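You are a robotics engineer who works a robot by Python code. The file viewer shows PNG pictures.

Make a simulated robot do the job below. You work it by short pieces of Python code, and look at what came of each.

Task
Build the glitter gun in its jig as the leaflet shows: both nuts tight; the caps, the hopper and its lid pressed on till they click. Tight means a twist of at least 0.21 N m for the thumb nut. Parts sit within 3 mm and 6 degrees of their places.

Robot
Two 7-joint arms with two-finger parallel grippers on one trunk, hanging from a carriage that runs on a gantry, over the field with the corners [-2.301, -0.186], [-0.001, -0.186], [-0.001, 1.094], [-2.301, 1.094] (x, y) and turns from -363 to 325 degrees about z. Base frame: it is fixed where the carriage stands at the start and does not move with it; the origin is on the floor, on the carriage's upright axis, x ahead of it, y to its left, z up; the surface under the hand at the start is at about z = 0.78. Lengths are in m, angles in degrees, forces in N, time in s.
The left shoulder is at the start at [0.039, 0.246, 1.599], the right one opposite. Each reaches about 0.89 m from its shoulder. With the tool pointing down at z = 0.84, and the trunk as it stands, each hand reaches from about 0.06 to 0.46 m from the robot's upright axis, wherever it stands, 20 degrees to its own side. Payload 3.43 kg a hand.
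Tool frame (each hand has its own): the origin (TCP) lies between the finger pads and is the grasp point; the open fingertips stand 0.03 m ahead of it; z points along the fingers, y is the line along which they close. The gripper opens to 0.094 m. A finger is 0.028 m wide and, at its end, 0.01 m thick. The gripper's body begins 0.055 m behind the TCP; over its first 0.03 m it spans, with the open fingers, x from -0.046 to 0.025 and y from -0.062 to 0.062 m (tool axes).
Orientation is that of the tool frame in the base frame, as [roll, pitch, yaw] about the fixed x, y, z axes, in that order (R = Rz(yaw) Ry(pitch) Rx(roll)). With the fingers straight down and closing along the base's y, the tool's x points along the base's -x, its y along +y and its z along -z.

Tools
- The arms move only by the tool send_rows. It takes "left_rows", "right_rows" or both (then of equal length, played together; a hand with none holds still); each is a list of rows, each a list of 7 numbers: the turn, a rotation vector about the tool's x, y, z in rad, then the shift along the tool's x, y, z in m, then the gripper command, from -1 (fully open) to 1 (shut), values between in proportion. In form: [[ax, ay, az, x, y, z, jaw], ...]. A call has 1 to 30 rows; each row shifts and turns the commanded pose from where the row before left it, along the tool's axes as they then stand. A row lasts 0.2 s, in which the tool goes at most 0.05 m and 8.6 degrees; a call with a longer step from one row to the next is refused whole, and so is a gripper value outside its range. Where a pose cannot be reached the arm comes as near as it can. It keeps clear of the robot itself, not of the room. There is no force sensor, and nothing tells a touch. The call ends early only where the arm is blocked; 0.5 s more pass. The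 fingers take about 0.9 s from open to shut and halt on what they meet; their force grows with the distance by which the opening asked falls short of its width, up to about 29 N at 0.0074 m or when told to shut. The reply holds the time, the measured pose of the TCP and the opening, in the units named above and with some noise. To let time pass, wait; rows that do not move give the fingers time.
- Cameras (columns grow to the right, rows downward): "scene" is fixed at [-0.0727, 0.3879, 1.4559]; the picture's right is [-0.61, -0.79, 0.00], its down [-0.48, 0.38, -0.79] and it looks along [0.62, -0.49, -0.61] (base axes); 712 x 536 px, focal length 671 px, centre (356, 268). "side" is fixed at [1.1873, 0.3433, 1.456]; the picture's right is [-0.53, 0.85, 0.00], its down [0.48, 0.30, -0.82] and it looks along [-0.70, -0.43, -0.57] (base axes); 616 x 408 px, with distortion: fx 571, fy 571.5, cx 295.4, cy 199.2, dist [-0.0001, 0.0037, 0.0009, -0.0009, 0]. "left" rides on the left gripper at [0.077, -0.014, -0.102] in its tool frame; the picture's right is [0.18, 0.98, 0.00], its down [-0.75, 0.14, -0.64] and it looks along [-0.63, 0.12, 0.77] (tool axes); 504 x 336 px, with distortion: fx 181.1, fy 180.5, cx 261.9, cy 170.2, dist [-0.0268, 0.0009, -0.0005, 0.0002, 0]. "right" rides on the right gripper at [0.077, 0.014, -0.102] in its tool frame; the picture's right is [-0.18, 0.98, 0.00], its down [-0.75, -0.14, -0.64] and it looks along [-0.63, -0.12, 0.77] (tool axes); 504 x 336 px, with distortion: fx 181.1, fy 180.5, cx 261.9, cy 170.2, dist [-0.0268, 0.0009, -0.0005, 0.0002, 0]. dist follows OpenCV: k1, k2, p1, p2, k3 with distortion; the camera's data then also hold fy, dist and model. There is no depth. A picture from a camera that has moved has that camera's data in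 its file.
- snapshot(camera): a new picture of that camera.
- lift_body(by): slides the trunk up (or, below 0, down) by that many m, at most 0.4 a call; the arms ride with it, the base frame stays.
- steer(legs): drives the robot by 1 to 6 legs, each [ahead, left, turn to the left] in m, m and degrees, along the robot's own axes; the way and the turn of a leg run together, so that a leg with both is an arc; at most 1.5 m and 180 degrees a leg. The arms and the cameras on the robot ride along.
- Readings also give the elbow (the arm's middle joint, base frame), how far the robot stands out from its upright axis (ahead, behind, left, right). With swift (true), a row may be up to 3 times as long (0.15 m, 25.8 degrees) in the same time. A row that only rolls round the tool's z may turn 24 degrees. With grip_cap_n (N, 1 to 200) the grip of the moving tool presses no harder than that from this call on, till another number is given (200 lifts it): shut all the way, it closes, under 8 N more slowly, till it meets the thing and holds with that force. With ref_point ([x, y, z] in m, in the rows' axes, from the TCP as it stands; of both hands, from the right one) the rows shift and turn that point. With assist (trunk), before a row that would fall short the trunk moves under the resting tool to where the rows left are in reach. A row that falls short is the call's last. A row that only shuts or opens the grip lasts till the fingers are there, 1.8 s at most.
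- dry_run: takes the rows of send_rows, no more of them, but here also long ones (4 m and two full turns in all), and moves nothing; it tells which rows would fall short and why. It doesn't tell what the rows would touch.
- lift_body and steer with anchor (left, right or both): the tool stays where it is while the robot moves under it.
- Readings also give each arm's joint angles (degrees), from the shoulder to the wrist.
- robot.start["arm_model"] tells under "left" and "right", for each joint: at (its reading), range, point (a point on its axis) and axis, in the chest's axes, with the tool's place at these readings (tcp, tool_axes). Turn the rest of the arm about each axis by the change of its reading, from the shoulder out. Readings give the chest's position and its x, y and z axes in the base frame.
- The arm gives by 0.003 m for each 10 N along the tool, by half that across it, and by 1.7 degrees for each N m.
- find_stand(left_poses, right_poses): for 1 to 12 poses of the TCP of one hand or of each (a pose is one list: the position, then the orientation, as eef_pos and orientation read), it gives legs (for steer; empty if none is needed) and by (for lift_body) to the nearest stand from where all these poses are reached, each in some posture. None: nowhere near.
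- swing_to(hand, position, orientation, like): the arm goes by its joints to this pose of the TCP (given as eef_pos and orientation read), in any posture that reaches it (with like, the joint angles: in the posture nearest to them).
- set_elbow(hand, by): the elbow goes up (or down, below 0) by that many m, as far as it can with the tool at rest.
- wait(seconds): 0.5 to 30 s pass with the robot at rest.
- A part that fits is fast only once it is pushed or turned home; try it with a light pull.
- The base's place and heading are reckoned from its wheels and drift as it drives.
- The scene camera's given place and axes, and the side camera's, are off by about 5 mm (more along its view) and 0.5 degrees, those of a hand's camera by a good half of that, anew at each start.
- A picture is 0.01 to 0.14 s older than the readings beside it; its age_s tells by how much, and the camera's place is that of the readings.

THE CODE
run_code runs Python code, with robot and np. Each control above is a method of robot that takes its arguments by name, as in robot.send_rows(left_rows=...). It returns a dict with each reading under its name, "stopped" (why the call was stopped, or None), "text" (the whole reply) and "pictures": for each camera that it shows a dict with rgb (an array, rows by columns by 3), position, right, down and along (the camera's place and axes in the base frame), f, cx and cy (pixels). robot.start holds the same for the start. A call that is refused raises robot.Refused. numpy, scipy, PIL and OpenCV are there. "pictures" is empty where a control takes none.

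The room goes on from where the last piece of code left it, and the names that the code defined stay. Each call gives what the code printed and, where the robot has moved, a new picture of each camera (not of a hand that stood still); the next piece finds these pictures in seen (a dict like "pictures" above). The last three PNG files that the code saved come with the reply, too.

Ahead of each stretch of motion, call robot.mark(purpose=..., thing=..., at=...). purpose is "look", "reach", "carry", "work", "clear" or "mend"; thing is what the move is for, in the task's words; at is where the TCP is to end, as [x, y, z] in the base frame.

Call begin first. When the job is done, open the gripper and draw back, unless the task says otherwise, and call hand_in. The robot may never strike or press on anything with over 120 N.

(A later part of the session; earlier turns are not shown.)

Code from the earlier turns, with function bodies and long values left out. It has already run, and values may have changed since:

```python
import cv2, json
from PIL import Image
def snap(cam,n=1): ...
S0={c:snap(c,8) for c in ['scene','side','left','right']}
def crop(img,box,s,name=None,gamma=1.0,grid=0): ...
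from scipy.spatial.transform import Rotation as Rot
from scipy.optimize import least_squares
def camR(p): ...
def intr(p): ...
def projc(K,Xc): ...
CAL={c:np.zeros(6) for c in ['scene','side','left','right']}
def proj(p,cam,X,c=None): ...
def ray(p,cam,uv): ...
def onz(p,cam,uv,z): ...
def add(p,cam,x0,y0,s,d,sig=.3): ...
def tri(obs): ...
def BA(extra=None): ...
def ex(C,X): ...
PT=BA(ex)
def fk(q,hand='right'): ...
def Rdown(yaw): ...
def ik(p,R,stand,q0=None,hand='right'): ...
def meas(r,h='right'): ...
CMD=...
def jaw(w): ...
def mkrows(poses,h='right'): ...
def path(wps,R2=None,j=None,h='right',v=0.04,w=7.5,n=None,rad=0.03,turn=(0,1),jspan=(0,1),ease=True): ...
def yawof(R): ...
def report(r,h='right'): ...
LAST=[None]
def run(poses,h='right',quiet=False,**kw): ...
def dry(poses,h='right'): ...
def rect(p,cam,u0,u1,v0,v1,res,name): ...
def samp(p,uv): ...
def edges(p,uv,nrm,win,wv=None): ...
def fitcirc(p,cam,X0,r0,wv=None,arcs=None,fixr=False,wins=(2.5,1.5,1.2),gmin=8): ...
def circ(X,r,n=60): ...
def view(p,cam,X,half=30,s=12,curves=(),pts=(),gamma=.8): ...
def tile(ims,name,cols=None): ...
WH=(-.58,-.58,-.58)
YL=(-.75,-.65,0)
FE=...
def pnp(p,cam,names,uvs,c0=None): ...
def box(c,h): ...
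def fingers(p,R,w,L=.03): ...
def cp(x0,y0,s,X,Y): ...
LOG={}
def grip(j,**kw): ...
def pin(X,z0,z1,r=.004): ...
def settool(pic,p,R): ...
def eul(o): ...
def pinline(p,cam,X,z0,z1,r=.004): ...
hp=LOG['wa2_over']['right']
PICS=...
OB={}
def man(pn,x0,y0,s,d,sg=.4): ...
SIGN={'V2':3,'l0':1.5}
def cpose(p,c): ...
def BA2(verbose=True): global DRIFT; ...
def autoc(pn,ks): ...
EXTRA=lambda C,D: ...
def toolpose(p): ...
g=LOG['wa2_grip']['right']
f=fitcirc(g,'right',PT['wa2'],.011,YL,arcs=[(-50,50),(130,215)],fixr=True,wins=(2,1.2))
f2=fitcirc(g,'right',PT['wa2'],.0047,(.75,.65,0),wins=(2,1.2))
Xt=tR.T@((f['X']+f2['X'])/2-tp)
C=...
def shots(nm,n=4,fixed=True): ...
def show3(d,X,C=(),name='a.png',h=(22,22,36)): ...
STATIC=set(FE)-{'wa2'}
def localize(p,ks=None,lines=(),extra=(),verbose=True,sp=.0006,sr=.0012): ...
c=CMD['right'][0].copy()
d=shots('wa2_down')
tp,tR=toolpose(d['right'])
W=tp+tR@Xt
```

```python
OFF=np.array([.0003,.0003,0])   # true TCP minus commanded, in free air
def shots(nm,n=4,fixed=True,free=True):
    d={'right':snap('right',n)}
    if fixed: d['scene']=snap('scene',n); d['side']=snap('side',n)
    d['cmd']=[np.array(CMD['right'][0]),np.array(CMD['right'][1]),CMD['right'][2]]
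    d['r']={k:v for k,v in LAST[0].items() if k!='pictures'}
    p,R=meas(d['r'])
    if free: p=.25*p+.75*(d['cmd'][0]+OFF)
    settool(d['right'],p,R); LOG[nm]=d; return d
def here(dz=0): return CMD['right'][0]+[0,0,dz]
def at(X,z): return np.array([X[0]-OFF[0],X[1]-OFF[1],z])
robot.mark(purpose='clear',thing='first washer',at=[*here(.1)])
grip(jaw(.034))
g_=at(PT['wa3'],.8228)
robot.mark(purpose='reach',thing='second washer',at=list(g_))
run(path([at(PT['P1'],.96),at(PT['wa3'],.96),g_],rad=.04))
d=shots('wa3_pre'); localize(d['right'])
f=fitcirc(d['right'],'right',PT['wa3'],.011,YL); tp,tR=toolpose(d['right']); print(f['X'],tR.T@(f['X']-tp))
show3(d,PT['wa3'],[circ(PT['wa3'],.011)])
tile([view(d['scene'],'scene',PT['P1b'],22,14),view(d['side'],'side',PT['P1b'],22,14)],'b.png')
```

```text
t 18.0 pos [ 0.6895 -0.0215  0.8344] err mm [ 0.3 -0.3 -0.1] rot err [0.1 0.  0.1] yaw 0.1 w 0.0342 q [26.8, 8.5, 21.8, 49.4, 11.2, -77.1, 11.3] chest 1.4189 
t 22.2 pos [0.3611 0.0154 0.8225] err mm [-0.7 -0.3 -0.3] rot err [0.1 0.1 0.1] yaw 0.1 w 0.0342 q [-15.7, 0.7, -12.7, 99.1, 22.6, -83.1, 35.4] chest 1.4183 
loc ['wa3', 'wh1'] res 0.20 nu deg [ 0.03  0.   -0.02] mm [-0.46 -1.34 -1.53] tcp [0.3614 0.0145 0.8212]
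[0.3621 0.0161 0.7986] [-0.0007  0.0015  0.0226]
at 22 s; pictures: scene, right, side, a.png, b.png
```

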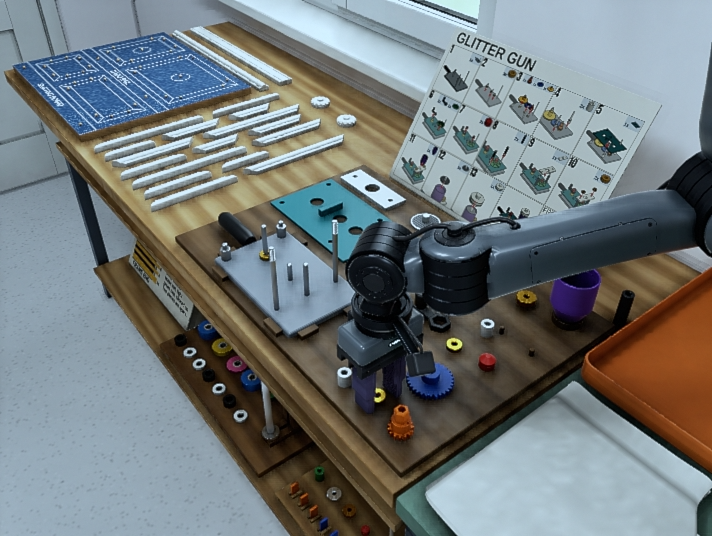

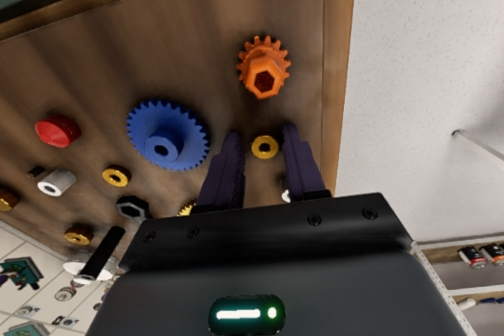

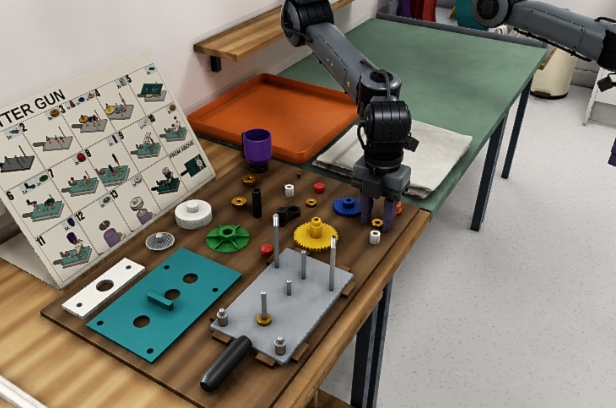

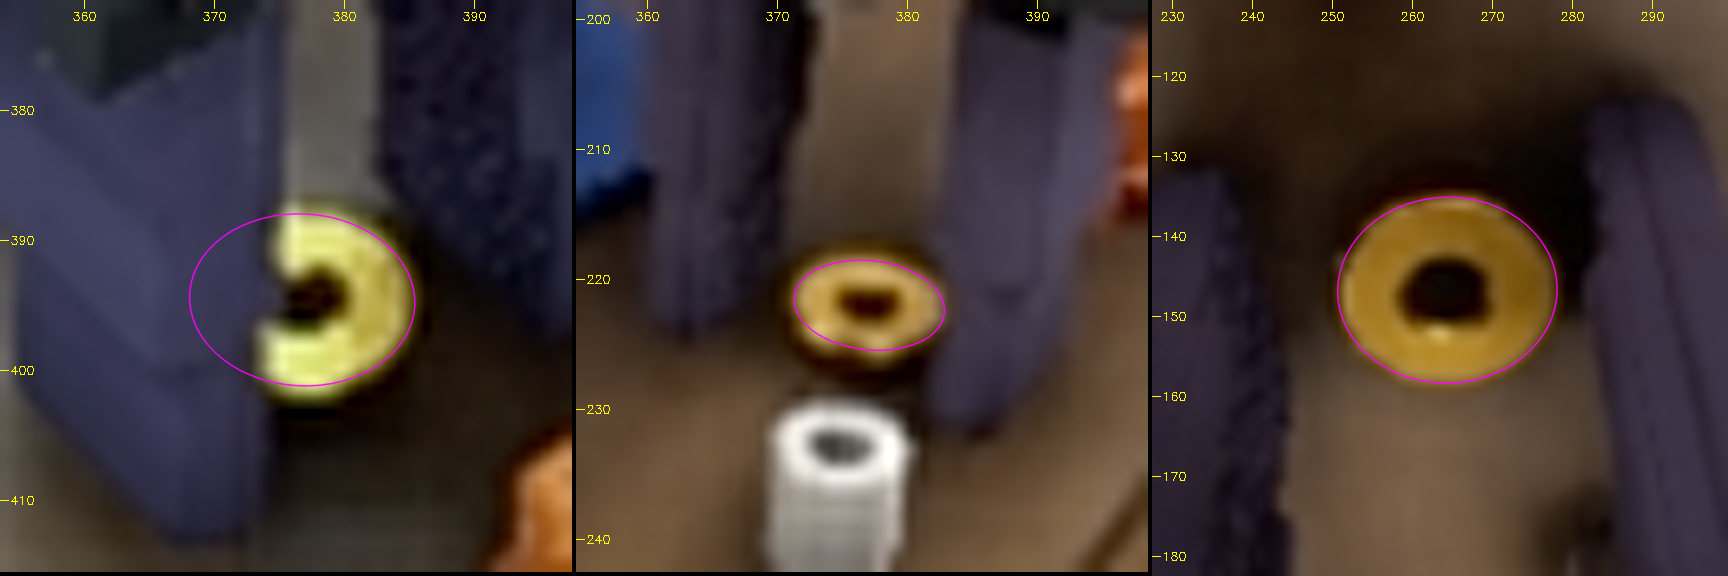

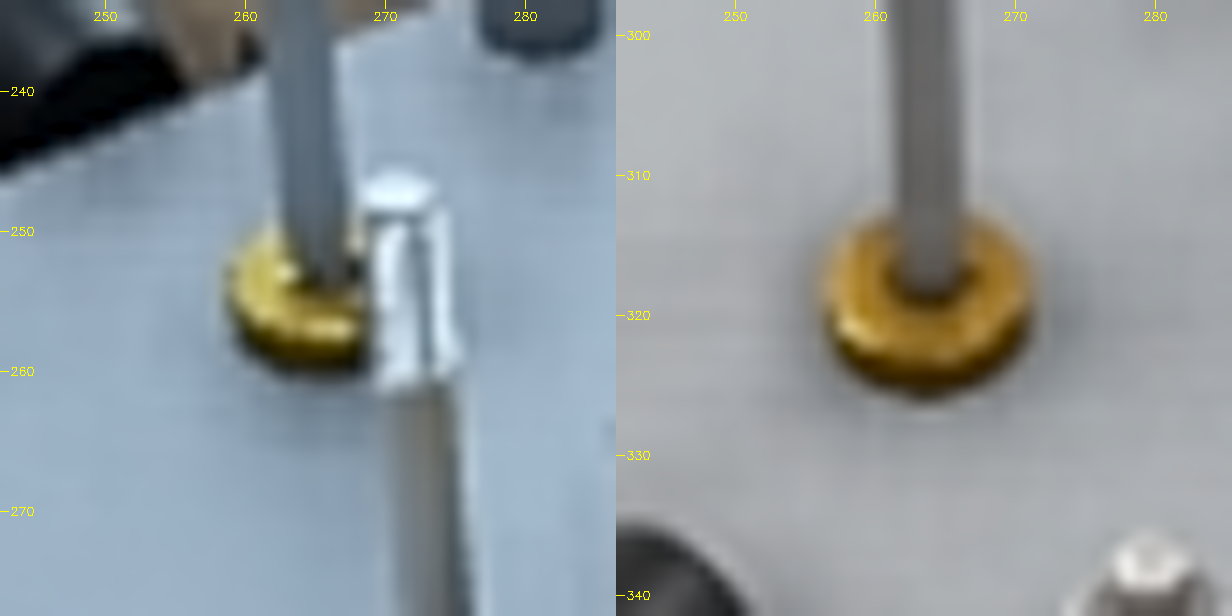

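```python
for cam in['scene','side']:
    a=S0[cam]['rgbf'].mean(2);b=d[cam]['rgbf'].mean(2)
    for (x0,y0,x1,y1) in ([(20,40,200,200),(160,330,330,500)] if cam=='scene' else [(0,100,160,280),(60,240,240,370)]):
        print(cam,cv2.phaseCorrelate(a[y0:y1,x0:x1].astype(float),b[y0:y1,x0:x1].astype(float),cv2.createHanningWindow((x1-x0,y1-y0),cv2.CV_64F)))
hp=d['right']; hp['nu']=np.zeros(6)
im=crop(hp['rgbf'],(0,20,310,240),5,None,.7,10)
for k,v in PT.items():
    u=(proj(hp,'right',v)[0]-[0,20]+.5)*5
    if abs(u).max()<3000: cv2.circle(im,tuple(int(a) for a in u),2,(255,0,255),-1)
Image.fromarray(im).save('a.png')
for pn in['sc','sd','V2']:
    p,cam=PICS[pn]; print(pn,OB[pn,'wa3'][0],proj(p,cam,PT['wa3']))
```

```text
scene ((-0.015893663627664978, -0.00731029091474511), 0.6048027818884968)
scene ((-0.0186115159852136, -0.0019570015315508726), 1.0004256850352928)
side ((0.006806370124110117, 0.0008899522498495571), 0.9986188223815834)
side ((0.016705475532248215, 0.5031137544666393), 0.9944899710350893)
sc [376.7196 394.5086] [[376.7082 394.4672]]
sd [376.9534 221.9402] [[377.0179 221.9154]]
V2 [254.0055   8.9441] [[253.9775   8.9427]]
at 22 s; pictures: a.png
```

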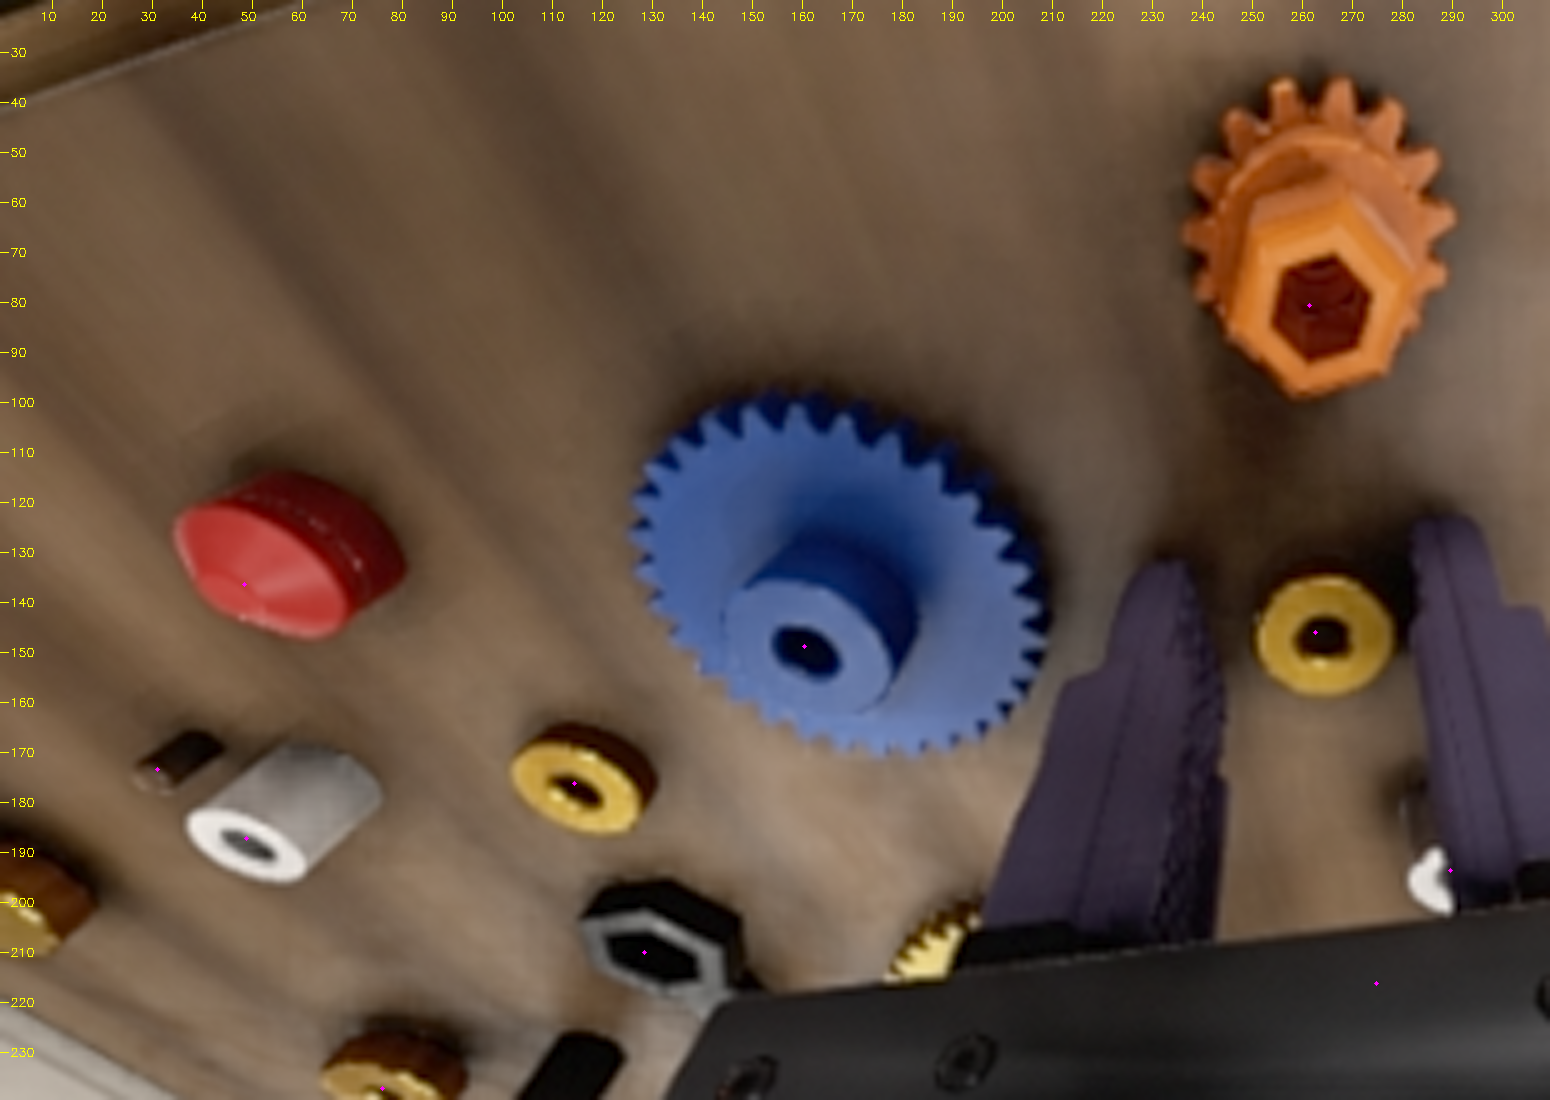

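```python
PICS['wa3_pre']=(hp,'right'); SIGN['wa3_pre']=3
localize(hp,['wa3','wa1','wh1'],sp=.002)
autoc('wa3_pre',['wa3','wa1','wh1'])
man('wa3_pre',0,20,5,dict(org=(1323,307),blue=(806,652),crh=(654,957)),.3)
for k in ['V1','V3','wa2_pre','wa2_over']: SIGN[k]=2
for k in ['wa2_in','wa2_down']:
    PICS[k]=(LOG[k]['right'],'right'); SIGN[k]=3
    for nm,uv,sg in PICS[k][0]['ob']: OB[k,nm]=(uv,sg)
del OB['r0','Rm'],OB['r0','crk']
BA2()
for k in ['P1','P2','P3','Rm','Rp','wa3','org','blue']: print(k,PT[k])
def inhand_circ(g,X,specs):
    tp,tR=toolpose(g); out=[]
    for r0,wv,arcs,fixr in specs:
        f=fitcirc(g,'right',X,r0,wv,arcs=arcs,fixr=fixr,wins=(2.5,1.5,1.2))
        if f: out.append(tR.T@(f['X']-tp)); print('  in hand',(out[-1]*1e3).round(2),'r %.2f inl %.2f'%(f['r']*1e3,f['inl']))
    return np.mean(out,0)
STATIC-={'wa3'}
grip(1.,grip_cap_n=20)
d=shots('wa3_grip',fixed=False); g=d['right']; localize(g,['wa1','wh1'],sp=.002)
settool(g,*toolpose(hp)); g['nu']=np.zeros(6)
X=PT['wa3'].copy(); X[1]=toolpose(hp)[0][1]
Xt=inhand_circ(g,X,[(.011,YL,[(-50,50),(130,215)],True),(.0045,(.75,.65,0),None,False)])
def tcpfor(X,z,R,Xt): return np.array([*(np.array(X)[:2]-(R@Xt)[:2]-OFF[:2]),z])
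R=Rdown(0); e=tcpfor(PT['P2'],PT['P2'][2]+Xt[2]+.007+.007,R,Xt)
robot.mark(purpose='carry',thing='second washer',at=[e[0],e[1],.834])
run(path([[*here()[:2],.96],[e[0],e[1],.96],e],R,rad=.04))
d=shots('wa3_over'); hp=d['right']
tp,tR=localize(hp,sp=.002,lines=[('P2',.808,.816)]); W=tp+tR@Xt; print('washer',W,'pin',PT['P2'],(PT['P2']-W)*1e3)
C=[circ(W,.011),circ(W-[0,0,.007],.011),circ(W,.0045),circ(W-[0,0,.007],.0045)]+pin(PT['P2'],PT['P1b'][2],PT['P2'][2]-.001,.00375)
show3(d,W-[0,0,.01],C,h=(18,18,29))
```

```text
loc ['wa3', 'wh1'] res 0.15 nu deg [ 0.02 -0.   -0.02] mm [-0.44 -1.37 -1.6 ] tcp [0.3614 0.0145 0.8211]
wa3_pre  wa3(-0.0 0.0 r10.9) wh1(0.0 -0.1 r9.2)
rms 0.554958808937932 [(('r0', 'red1'), array([1.2, 2.8]))] lines [-0.6 -0.2 -0.2  0.3  0.1  0.   0.3  0.1  0.1]
hand-eye deg [-0.0204  0.1495 -0.0207] mm [-0.5251 -1.3904  0.7196] sd [0.0767 0.0827 0.0886] [0.9533 0.8421 0.8952] drift [ 0.001   0.0009 -0.0005]
  r0 [ 0.    0.06 -0.02] [ 0.88  0.71 -0.  ]
  l0 [-0.02 -0.   -0.05] [ 1.09  0.65 -0.06]
  V1 [0.02 0.03 0.01] [ 0.04 -0.06 -0.06]
  V2 [-0.08 -0.08  0.01] [0.2  0.16 0.18]
  V3 [-0.01 -0.04 -0.03] [-0.64  0.53  0.73]
  wa2_pre [0.01 0.01 0.01] [ 0.49 -0.05 -0.27]
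  wa2_over [-0.01 -0.04  0.04] [-0.22 -0.42  0.21]
  wa3_pre [ 0.01  0.   -0.06] [-0.23 -1.06 -1.21]
  wa2_in [ 0.03 -0.14  0.01] [ 0.84  0.55 -0.62]
  wa2_down [ 0.02 -0.01  0.  ] [-0.12  0.16  0.15]
P1 sd [0.9924 0.9735 0.8214]
P1 [ 0.689  -0.021   0.8635]
P2 [ 0.6195 -0.0211  0.8324]
P3 [ 0.5744 -0.021   0.8603]
Rm [ 0.5743 -0.0738  0.9128]
Rp [0.5742 0.0319 0.9128]
wa3 [0.3623 0.0165 0.7987]
org [0.3058 0.0258 0.8312]
blue [ 0.3423 -0.0567  0.8119]
t 23.7 pos [0.3601 0.0138 0.8235] err mm [-1.7 -1.9  0.7] rot err [0.1 0.1 0.1] yaw 0.1 w 0.0203 q [-15.7, 0.7, -12.8, 99.2, 22.6, -83.1, 35.5] chest 1.4183 
loc ['wh1'] res 0.02 nu deg [ 0.  0. -0.] mm [-0.36  0.18 -0.61] tcp [0.3612 0.0157 0.8224]
  in hand [-0.4  -0.08 22.86] r 11.00 inl 0.83
  in hand [-0.63  0.17 22.86] r 4.58 inl 0.83
t 27.2 pos [ 0.6182 -0.0206  0.8694] err mm [-0.5  0.8  0.1] rot err [0.1 0.1 0.1] yaw 0.1 w 0.0202 q [13.1, 3.5, 16.4, 75.5, 18.7, -89.0, 9.9] chest 1.4183 
loc ['H3', 'H2', 'b3', 'cC', 'b2', 'cD'] res 0.42 nu deg [ 0.01 -0.   -0.01] mm [ 0.59  0.33 -0.17] tcp [ 0.6194 -0.0207  0.8691]
washer [ 0.6198 -0.0206  0.8463] pin [ 0.6195 -0.0211  0.8324] [ -0.3634  -0.5117 -13.8663]
at 27 s; pictures: scene, right, side, a.png
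```

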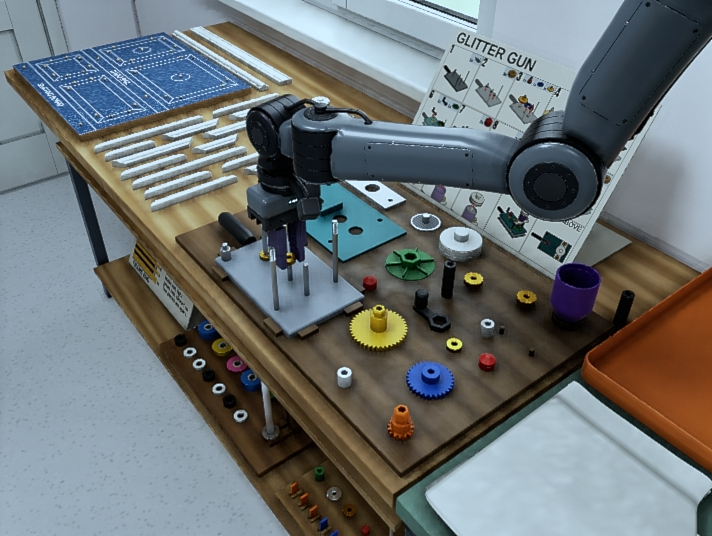

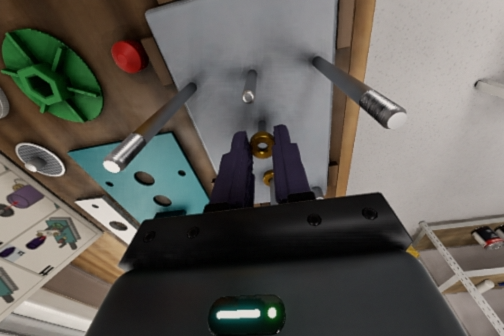

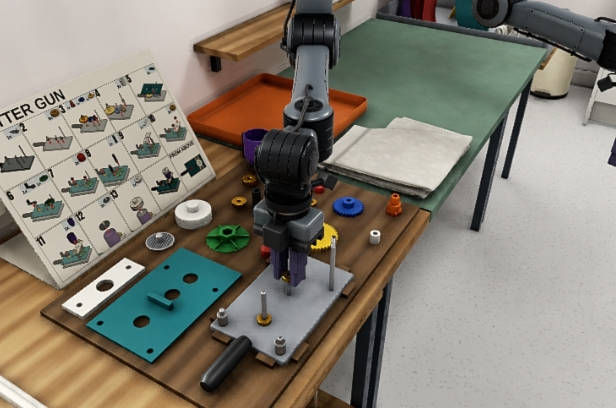

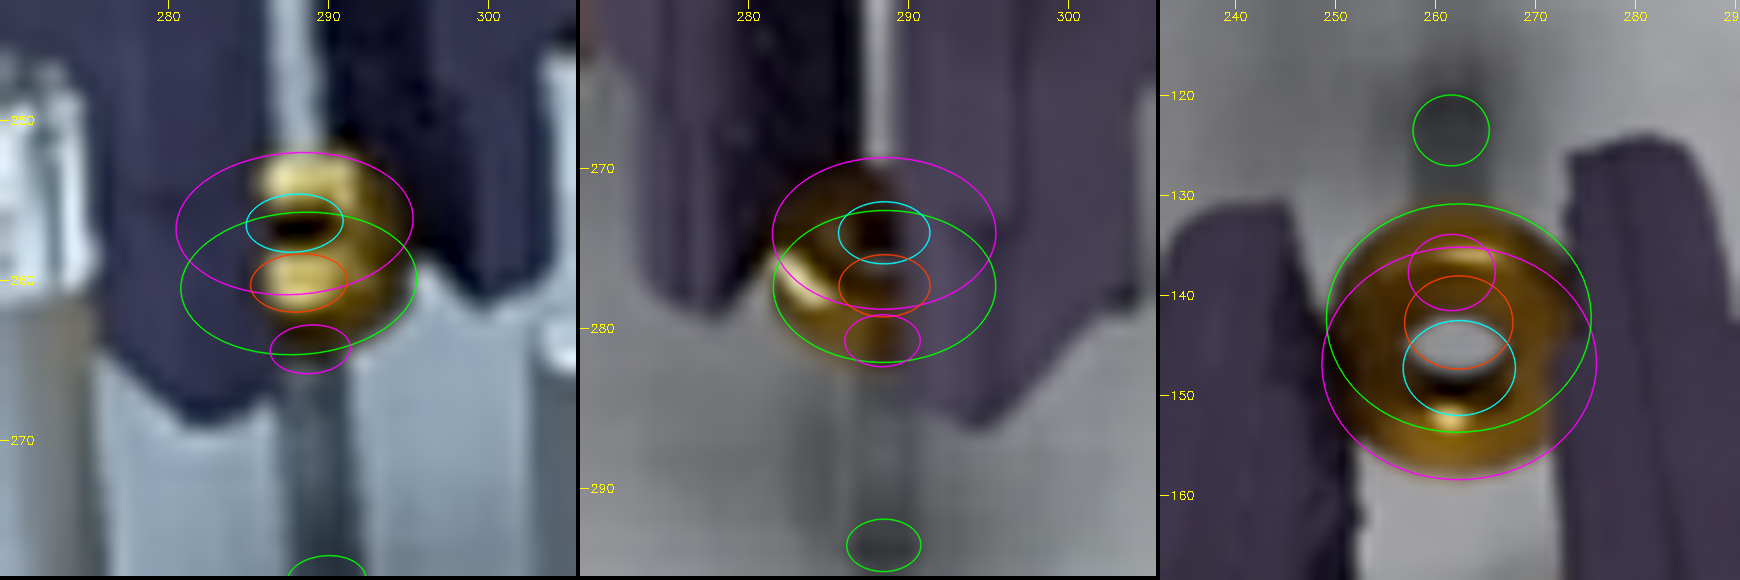

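```python
def descend(dxy,zs,R=None):
    c=CMD['right'][0]+[dxy[0],dxy[1],0]; R=CMD['right'][1] if R is None else R
    return [(np.array([c[0],c[1],z]),R,CMD['right'][2]) for z in zs]
def zramp(z1,first=(.003,.003,.004,.005),v=.012):
    z=CMD['right'][0][2]; zs=[]
    for s in first:
        if z-s>z1+.001: z-=s; zs.append(z)
    n=int(np.ceil((z-z1)/v*1.2)); t=np.arange(1,n+1)/n
    return zs+list(z+(z1-z)*(.5*t+.5*(3*t*t-2*t**3)))
r=run(descend((-.0003,-.0005),zramp(.834)))
d=shots('wa3_down'); tp,tR=localize(d['right'],sp=.001); W=tp+tR@Xt; print(W)
show3(d,W,[circ(W,.011)])
assert abs(r['right_eef_pos'][2]-.834)<.0025
robot.mark(purpose='clear',thing='second washer',at=[*here(.12)])
grip(jaw(.034))
g_=at(PT['wa1'],.8235)
robot.mark(purpose='reach',thing='third washer',at=list(g_))
run(path([[*here()[:2],.962],[.55,-.05,.962],at(PT['wa1'],.93),g_],rad=.035))
d=shots('wa1_pre'); hp=d['right']; tp,tR=localize(hp,sp=.002); print(tR.T@(PT['wa1']-tp))
show3(d,PT['wa1'],[circ(PT['wa1'],.011)],'b.png')
```

```text
t 28.9 pos [ 0.6179 -0.0213  0.834 ] err mm [-0.5  0.6  0. ] rot err [-0.   0.1  0.1] yaw 0.1 w 0.0202 q [14.4, 2.5, 18.5, 68.8, 17.5, -83.0, 9.6] chest 1.4183 
loc ['H3', 'b2', 'cD'] res 0.50 nu deg [ 0.01  0.01 -0.06] mm [ 0.09  0.56 -0.36] tcp [ 0.6186 -0.021   0.8336]
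[ 0.619  -0.0209  0.8108]
t 29.6 pos [ 0.6179 -0.0213  0.8339] err mm [-0.5  0.6 -0.1] rot err [-0.   0.1  0.1] yaw 0.1 w 0.0345 q [14.4, 2.5, 18.5, 68.8, 17.5, -83.0, 9.6] chest 1.4183 
t 33.8 pos [ 0.37   -0.1261  0.8239] err mm [1.  0.3 0.4] rot err [0.1 0.1 0.1] yaw 0.1 w 0.0345 q [-30.6, -8.9, 13.0, 110.7, 3.9, -79.0, 25.9] chest 1.4183 
loc ['wh2', 'wh1'] res 0.02 nu deg [ 0. -0. -0.] mm [ 0.42  0.01 -0.46] tcp [ 0.3699 -0.1261  0.8231]
[ 0.0005 -0.0001  0.0245]
at 34 s; pictures: scene, right, side, a.png, b.png
```

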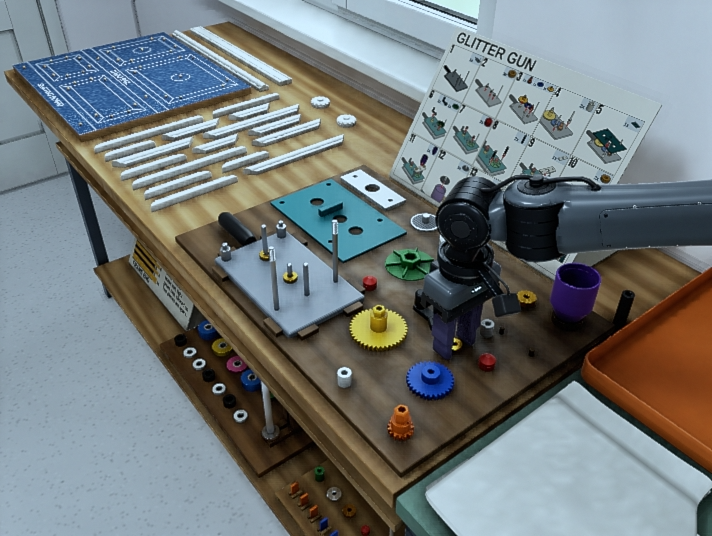

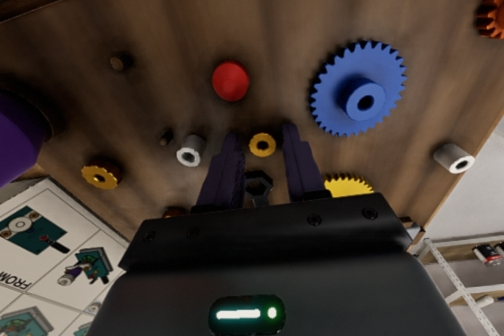

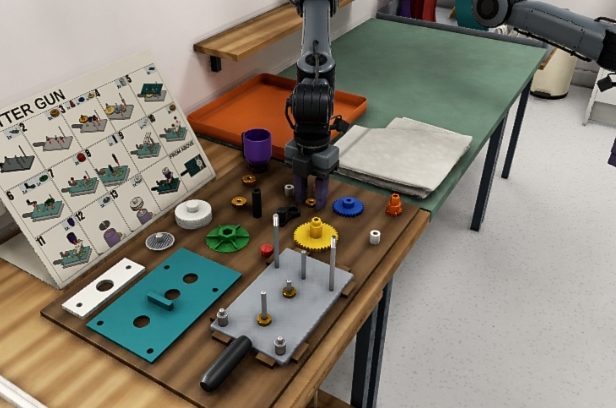

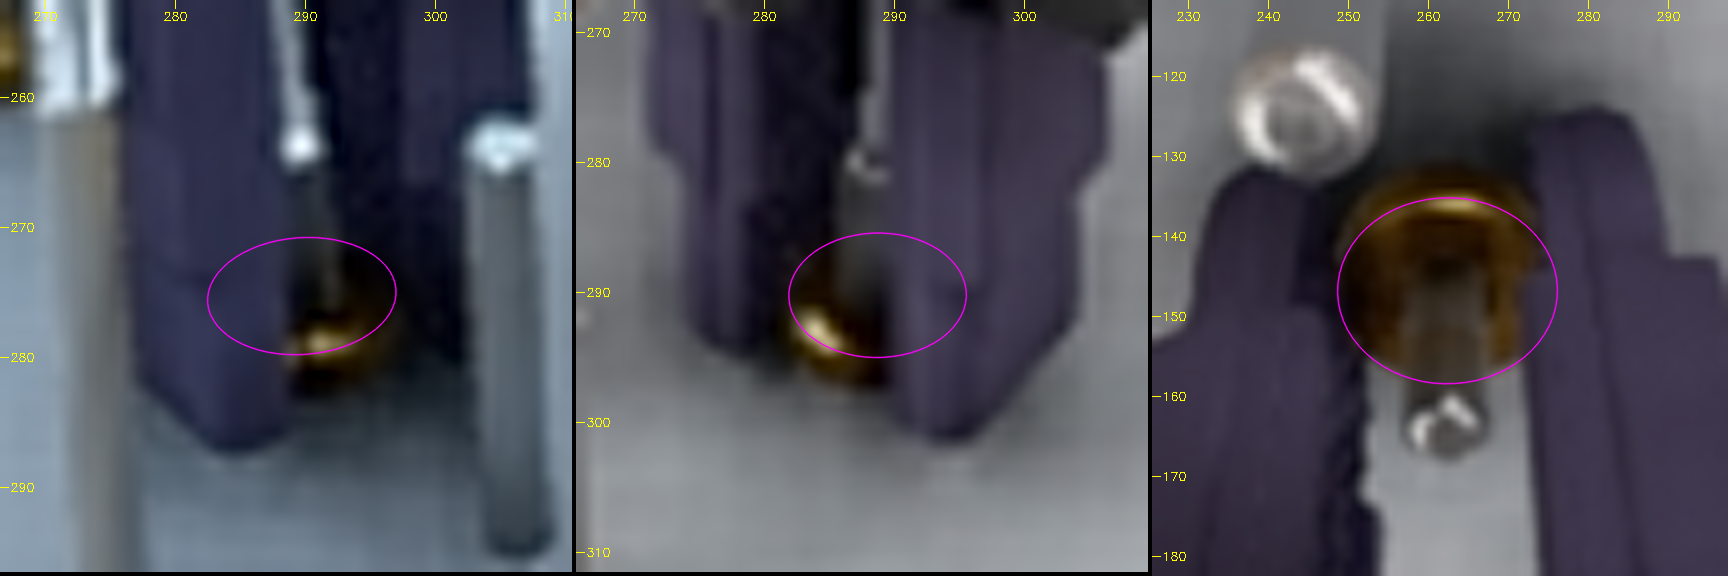

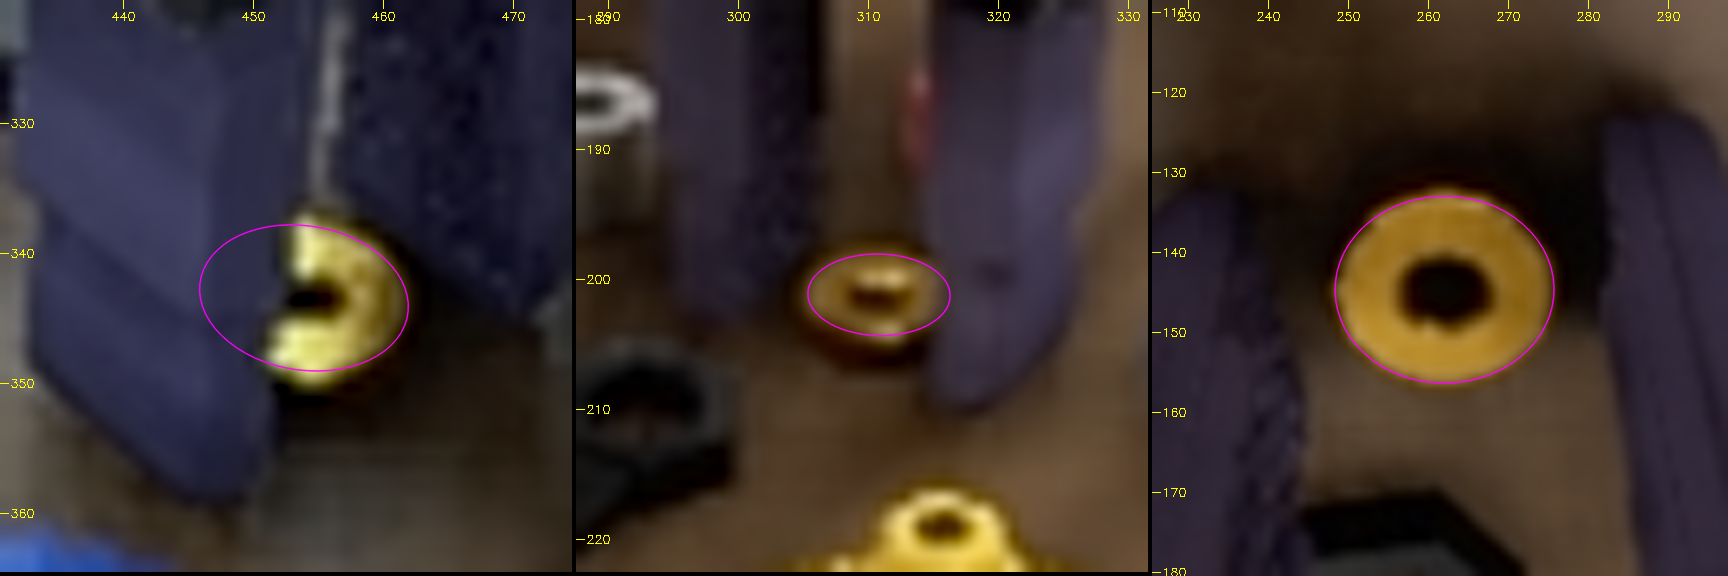

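```python
f=fitcirc(hp,'right',PT['wa1'],.011,YL); print(f['r'],f['inl'])
tp,tR=localize(hp,['wh1','wh2','nut2'],extra=[(PT['wa1'],f['uv'],.13)],sp=.002); print(tR.T@(PT['wa1']-tp))
PICS['wa1_pre']=(hp,'right'); SIGN['wa1_pre']=3; OB['wa1_pre','wa1']=(f['uv'],.13)
for nm,uv,sg in hp['ob']: OB['wa1_pre',nm]=(uv,sg)
STATIC-={'wa1'}
grip(1.,grip_cap_n=20)
d=shots('wa1_grip',fixed=False); g=d['right']; settool(g,*toolpose(hp)); g['nu']=np.zeros(6)
X=PT['wa1'].copy(); X[1]=toolpose(hp)[0][1]
Xt=inhand_circ(g,X,[(.011,YL,[(-50,50),(130,215)],True),(.0045,(.75,.65,0),None,False)])
R=Rdown(90); e=tcpfor(PT['P3'],PT['P3'][2]+Xt[2]+.007+.007,R,Xt)
robot.mark(purpose='carry',thing='third washer',at=[e[0],e[1],.8355])
pp=path([[*here()[:2],.93],[.5,-.03,.955],[e[0],e[1],.955],e],R,rad=.035,turn=(.1,.85)); dry(pp); run(pp)
d=shots('wa1_over'); hp=d['right']
tp,tR=localize(hp,sp=.002); W=tp+tR@Xt; print('washer',W,'pin',PT['P3'],(PT['P3']-W)*1e3)
C=[circ(W,.011),circ(W-[0,0,.007],.011),circ(W,.0045),circ(W-[0,0,.007],.0045)]+pin(PT['P3'],PT['P1b'][2],PT['P3'][2]-.001,.00375)
show3(d,W-[0,0,.01],C,h=(18,18,29))
def overlay(hp,box,s,name,cam='right'):
    im=crop(hp['rgbf'],box,s,None,.7,10)
    for k,v in PT.items():
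        u=(proj(hp,cam,v)[0]-box[:2]+.5)*s
        if abs(u).max()<3000: cv2.circle(im,tuple(int(a) for a in u),2,(255,0,255),-1)
    Image.fromarray(im).save(name)
overlay(hp,(90,0,400,220),5,'b.png'); overlay(LOG['wa3_over']['right'],(90,0,420,220),5,'c.png')
```

```text
0.010862961239043591 0.8055555555555556
loc ['wh1', 'wh2'] res 0.29 nu deg [ 0. -0.  0.] mm [ 0.46 -0.01 -0.46] tcp [ 0.37   -0.1261  0.8231]
[ 0.0006 -0.      0.0245]
t 35.5 pos [ 0.3701 -0.126   0.8238] err mm [1.1 0.4 0.3] rot err [0.1 0.1 0.1] yaw 0.1 w 0.0208 q [-30.6, -8.9, 13.0, 110.7, 3.9, -79.0, 25.9] chest 1.4183 
  in hand [ 0.76 -0.11 24.46] r 11.00 inl 0.89
  in hand [ 0.25  0.15 24.46] r 4.63 inl 0.90
every row is in reach
t 42.6 pos [ 0.5728 -0.0195  0.8993] err mm [-1.3  1.3  0.6] rot err [-0.1 -0.3  0. ] yaw 90.0 w 0.0208 q [48.7, 52.8, -74.2, 81.8, -67.8, -20.9, 66.9] chest 1.4182 
loc ['wh2'] res 0.01 nu deg [-0. -0.  0.] mm [ 0.03 -0.24 -0.19] tcp [ 0.574  -0.0205  0.8987]
washer [ 0.5741 -0.021   0.8742] pin [ 0.5744 -0.021   0.8603] [  0.2336   0.0366 -13.9466]
at 43 s; pictures: scene, right, side, a.png, b.png, c.png
```

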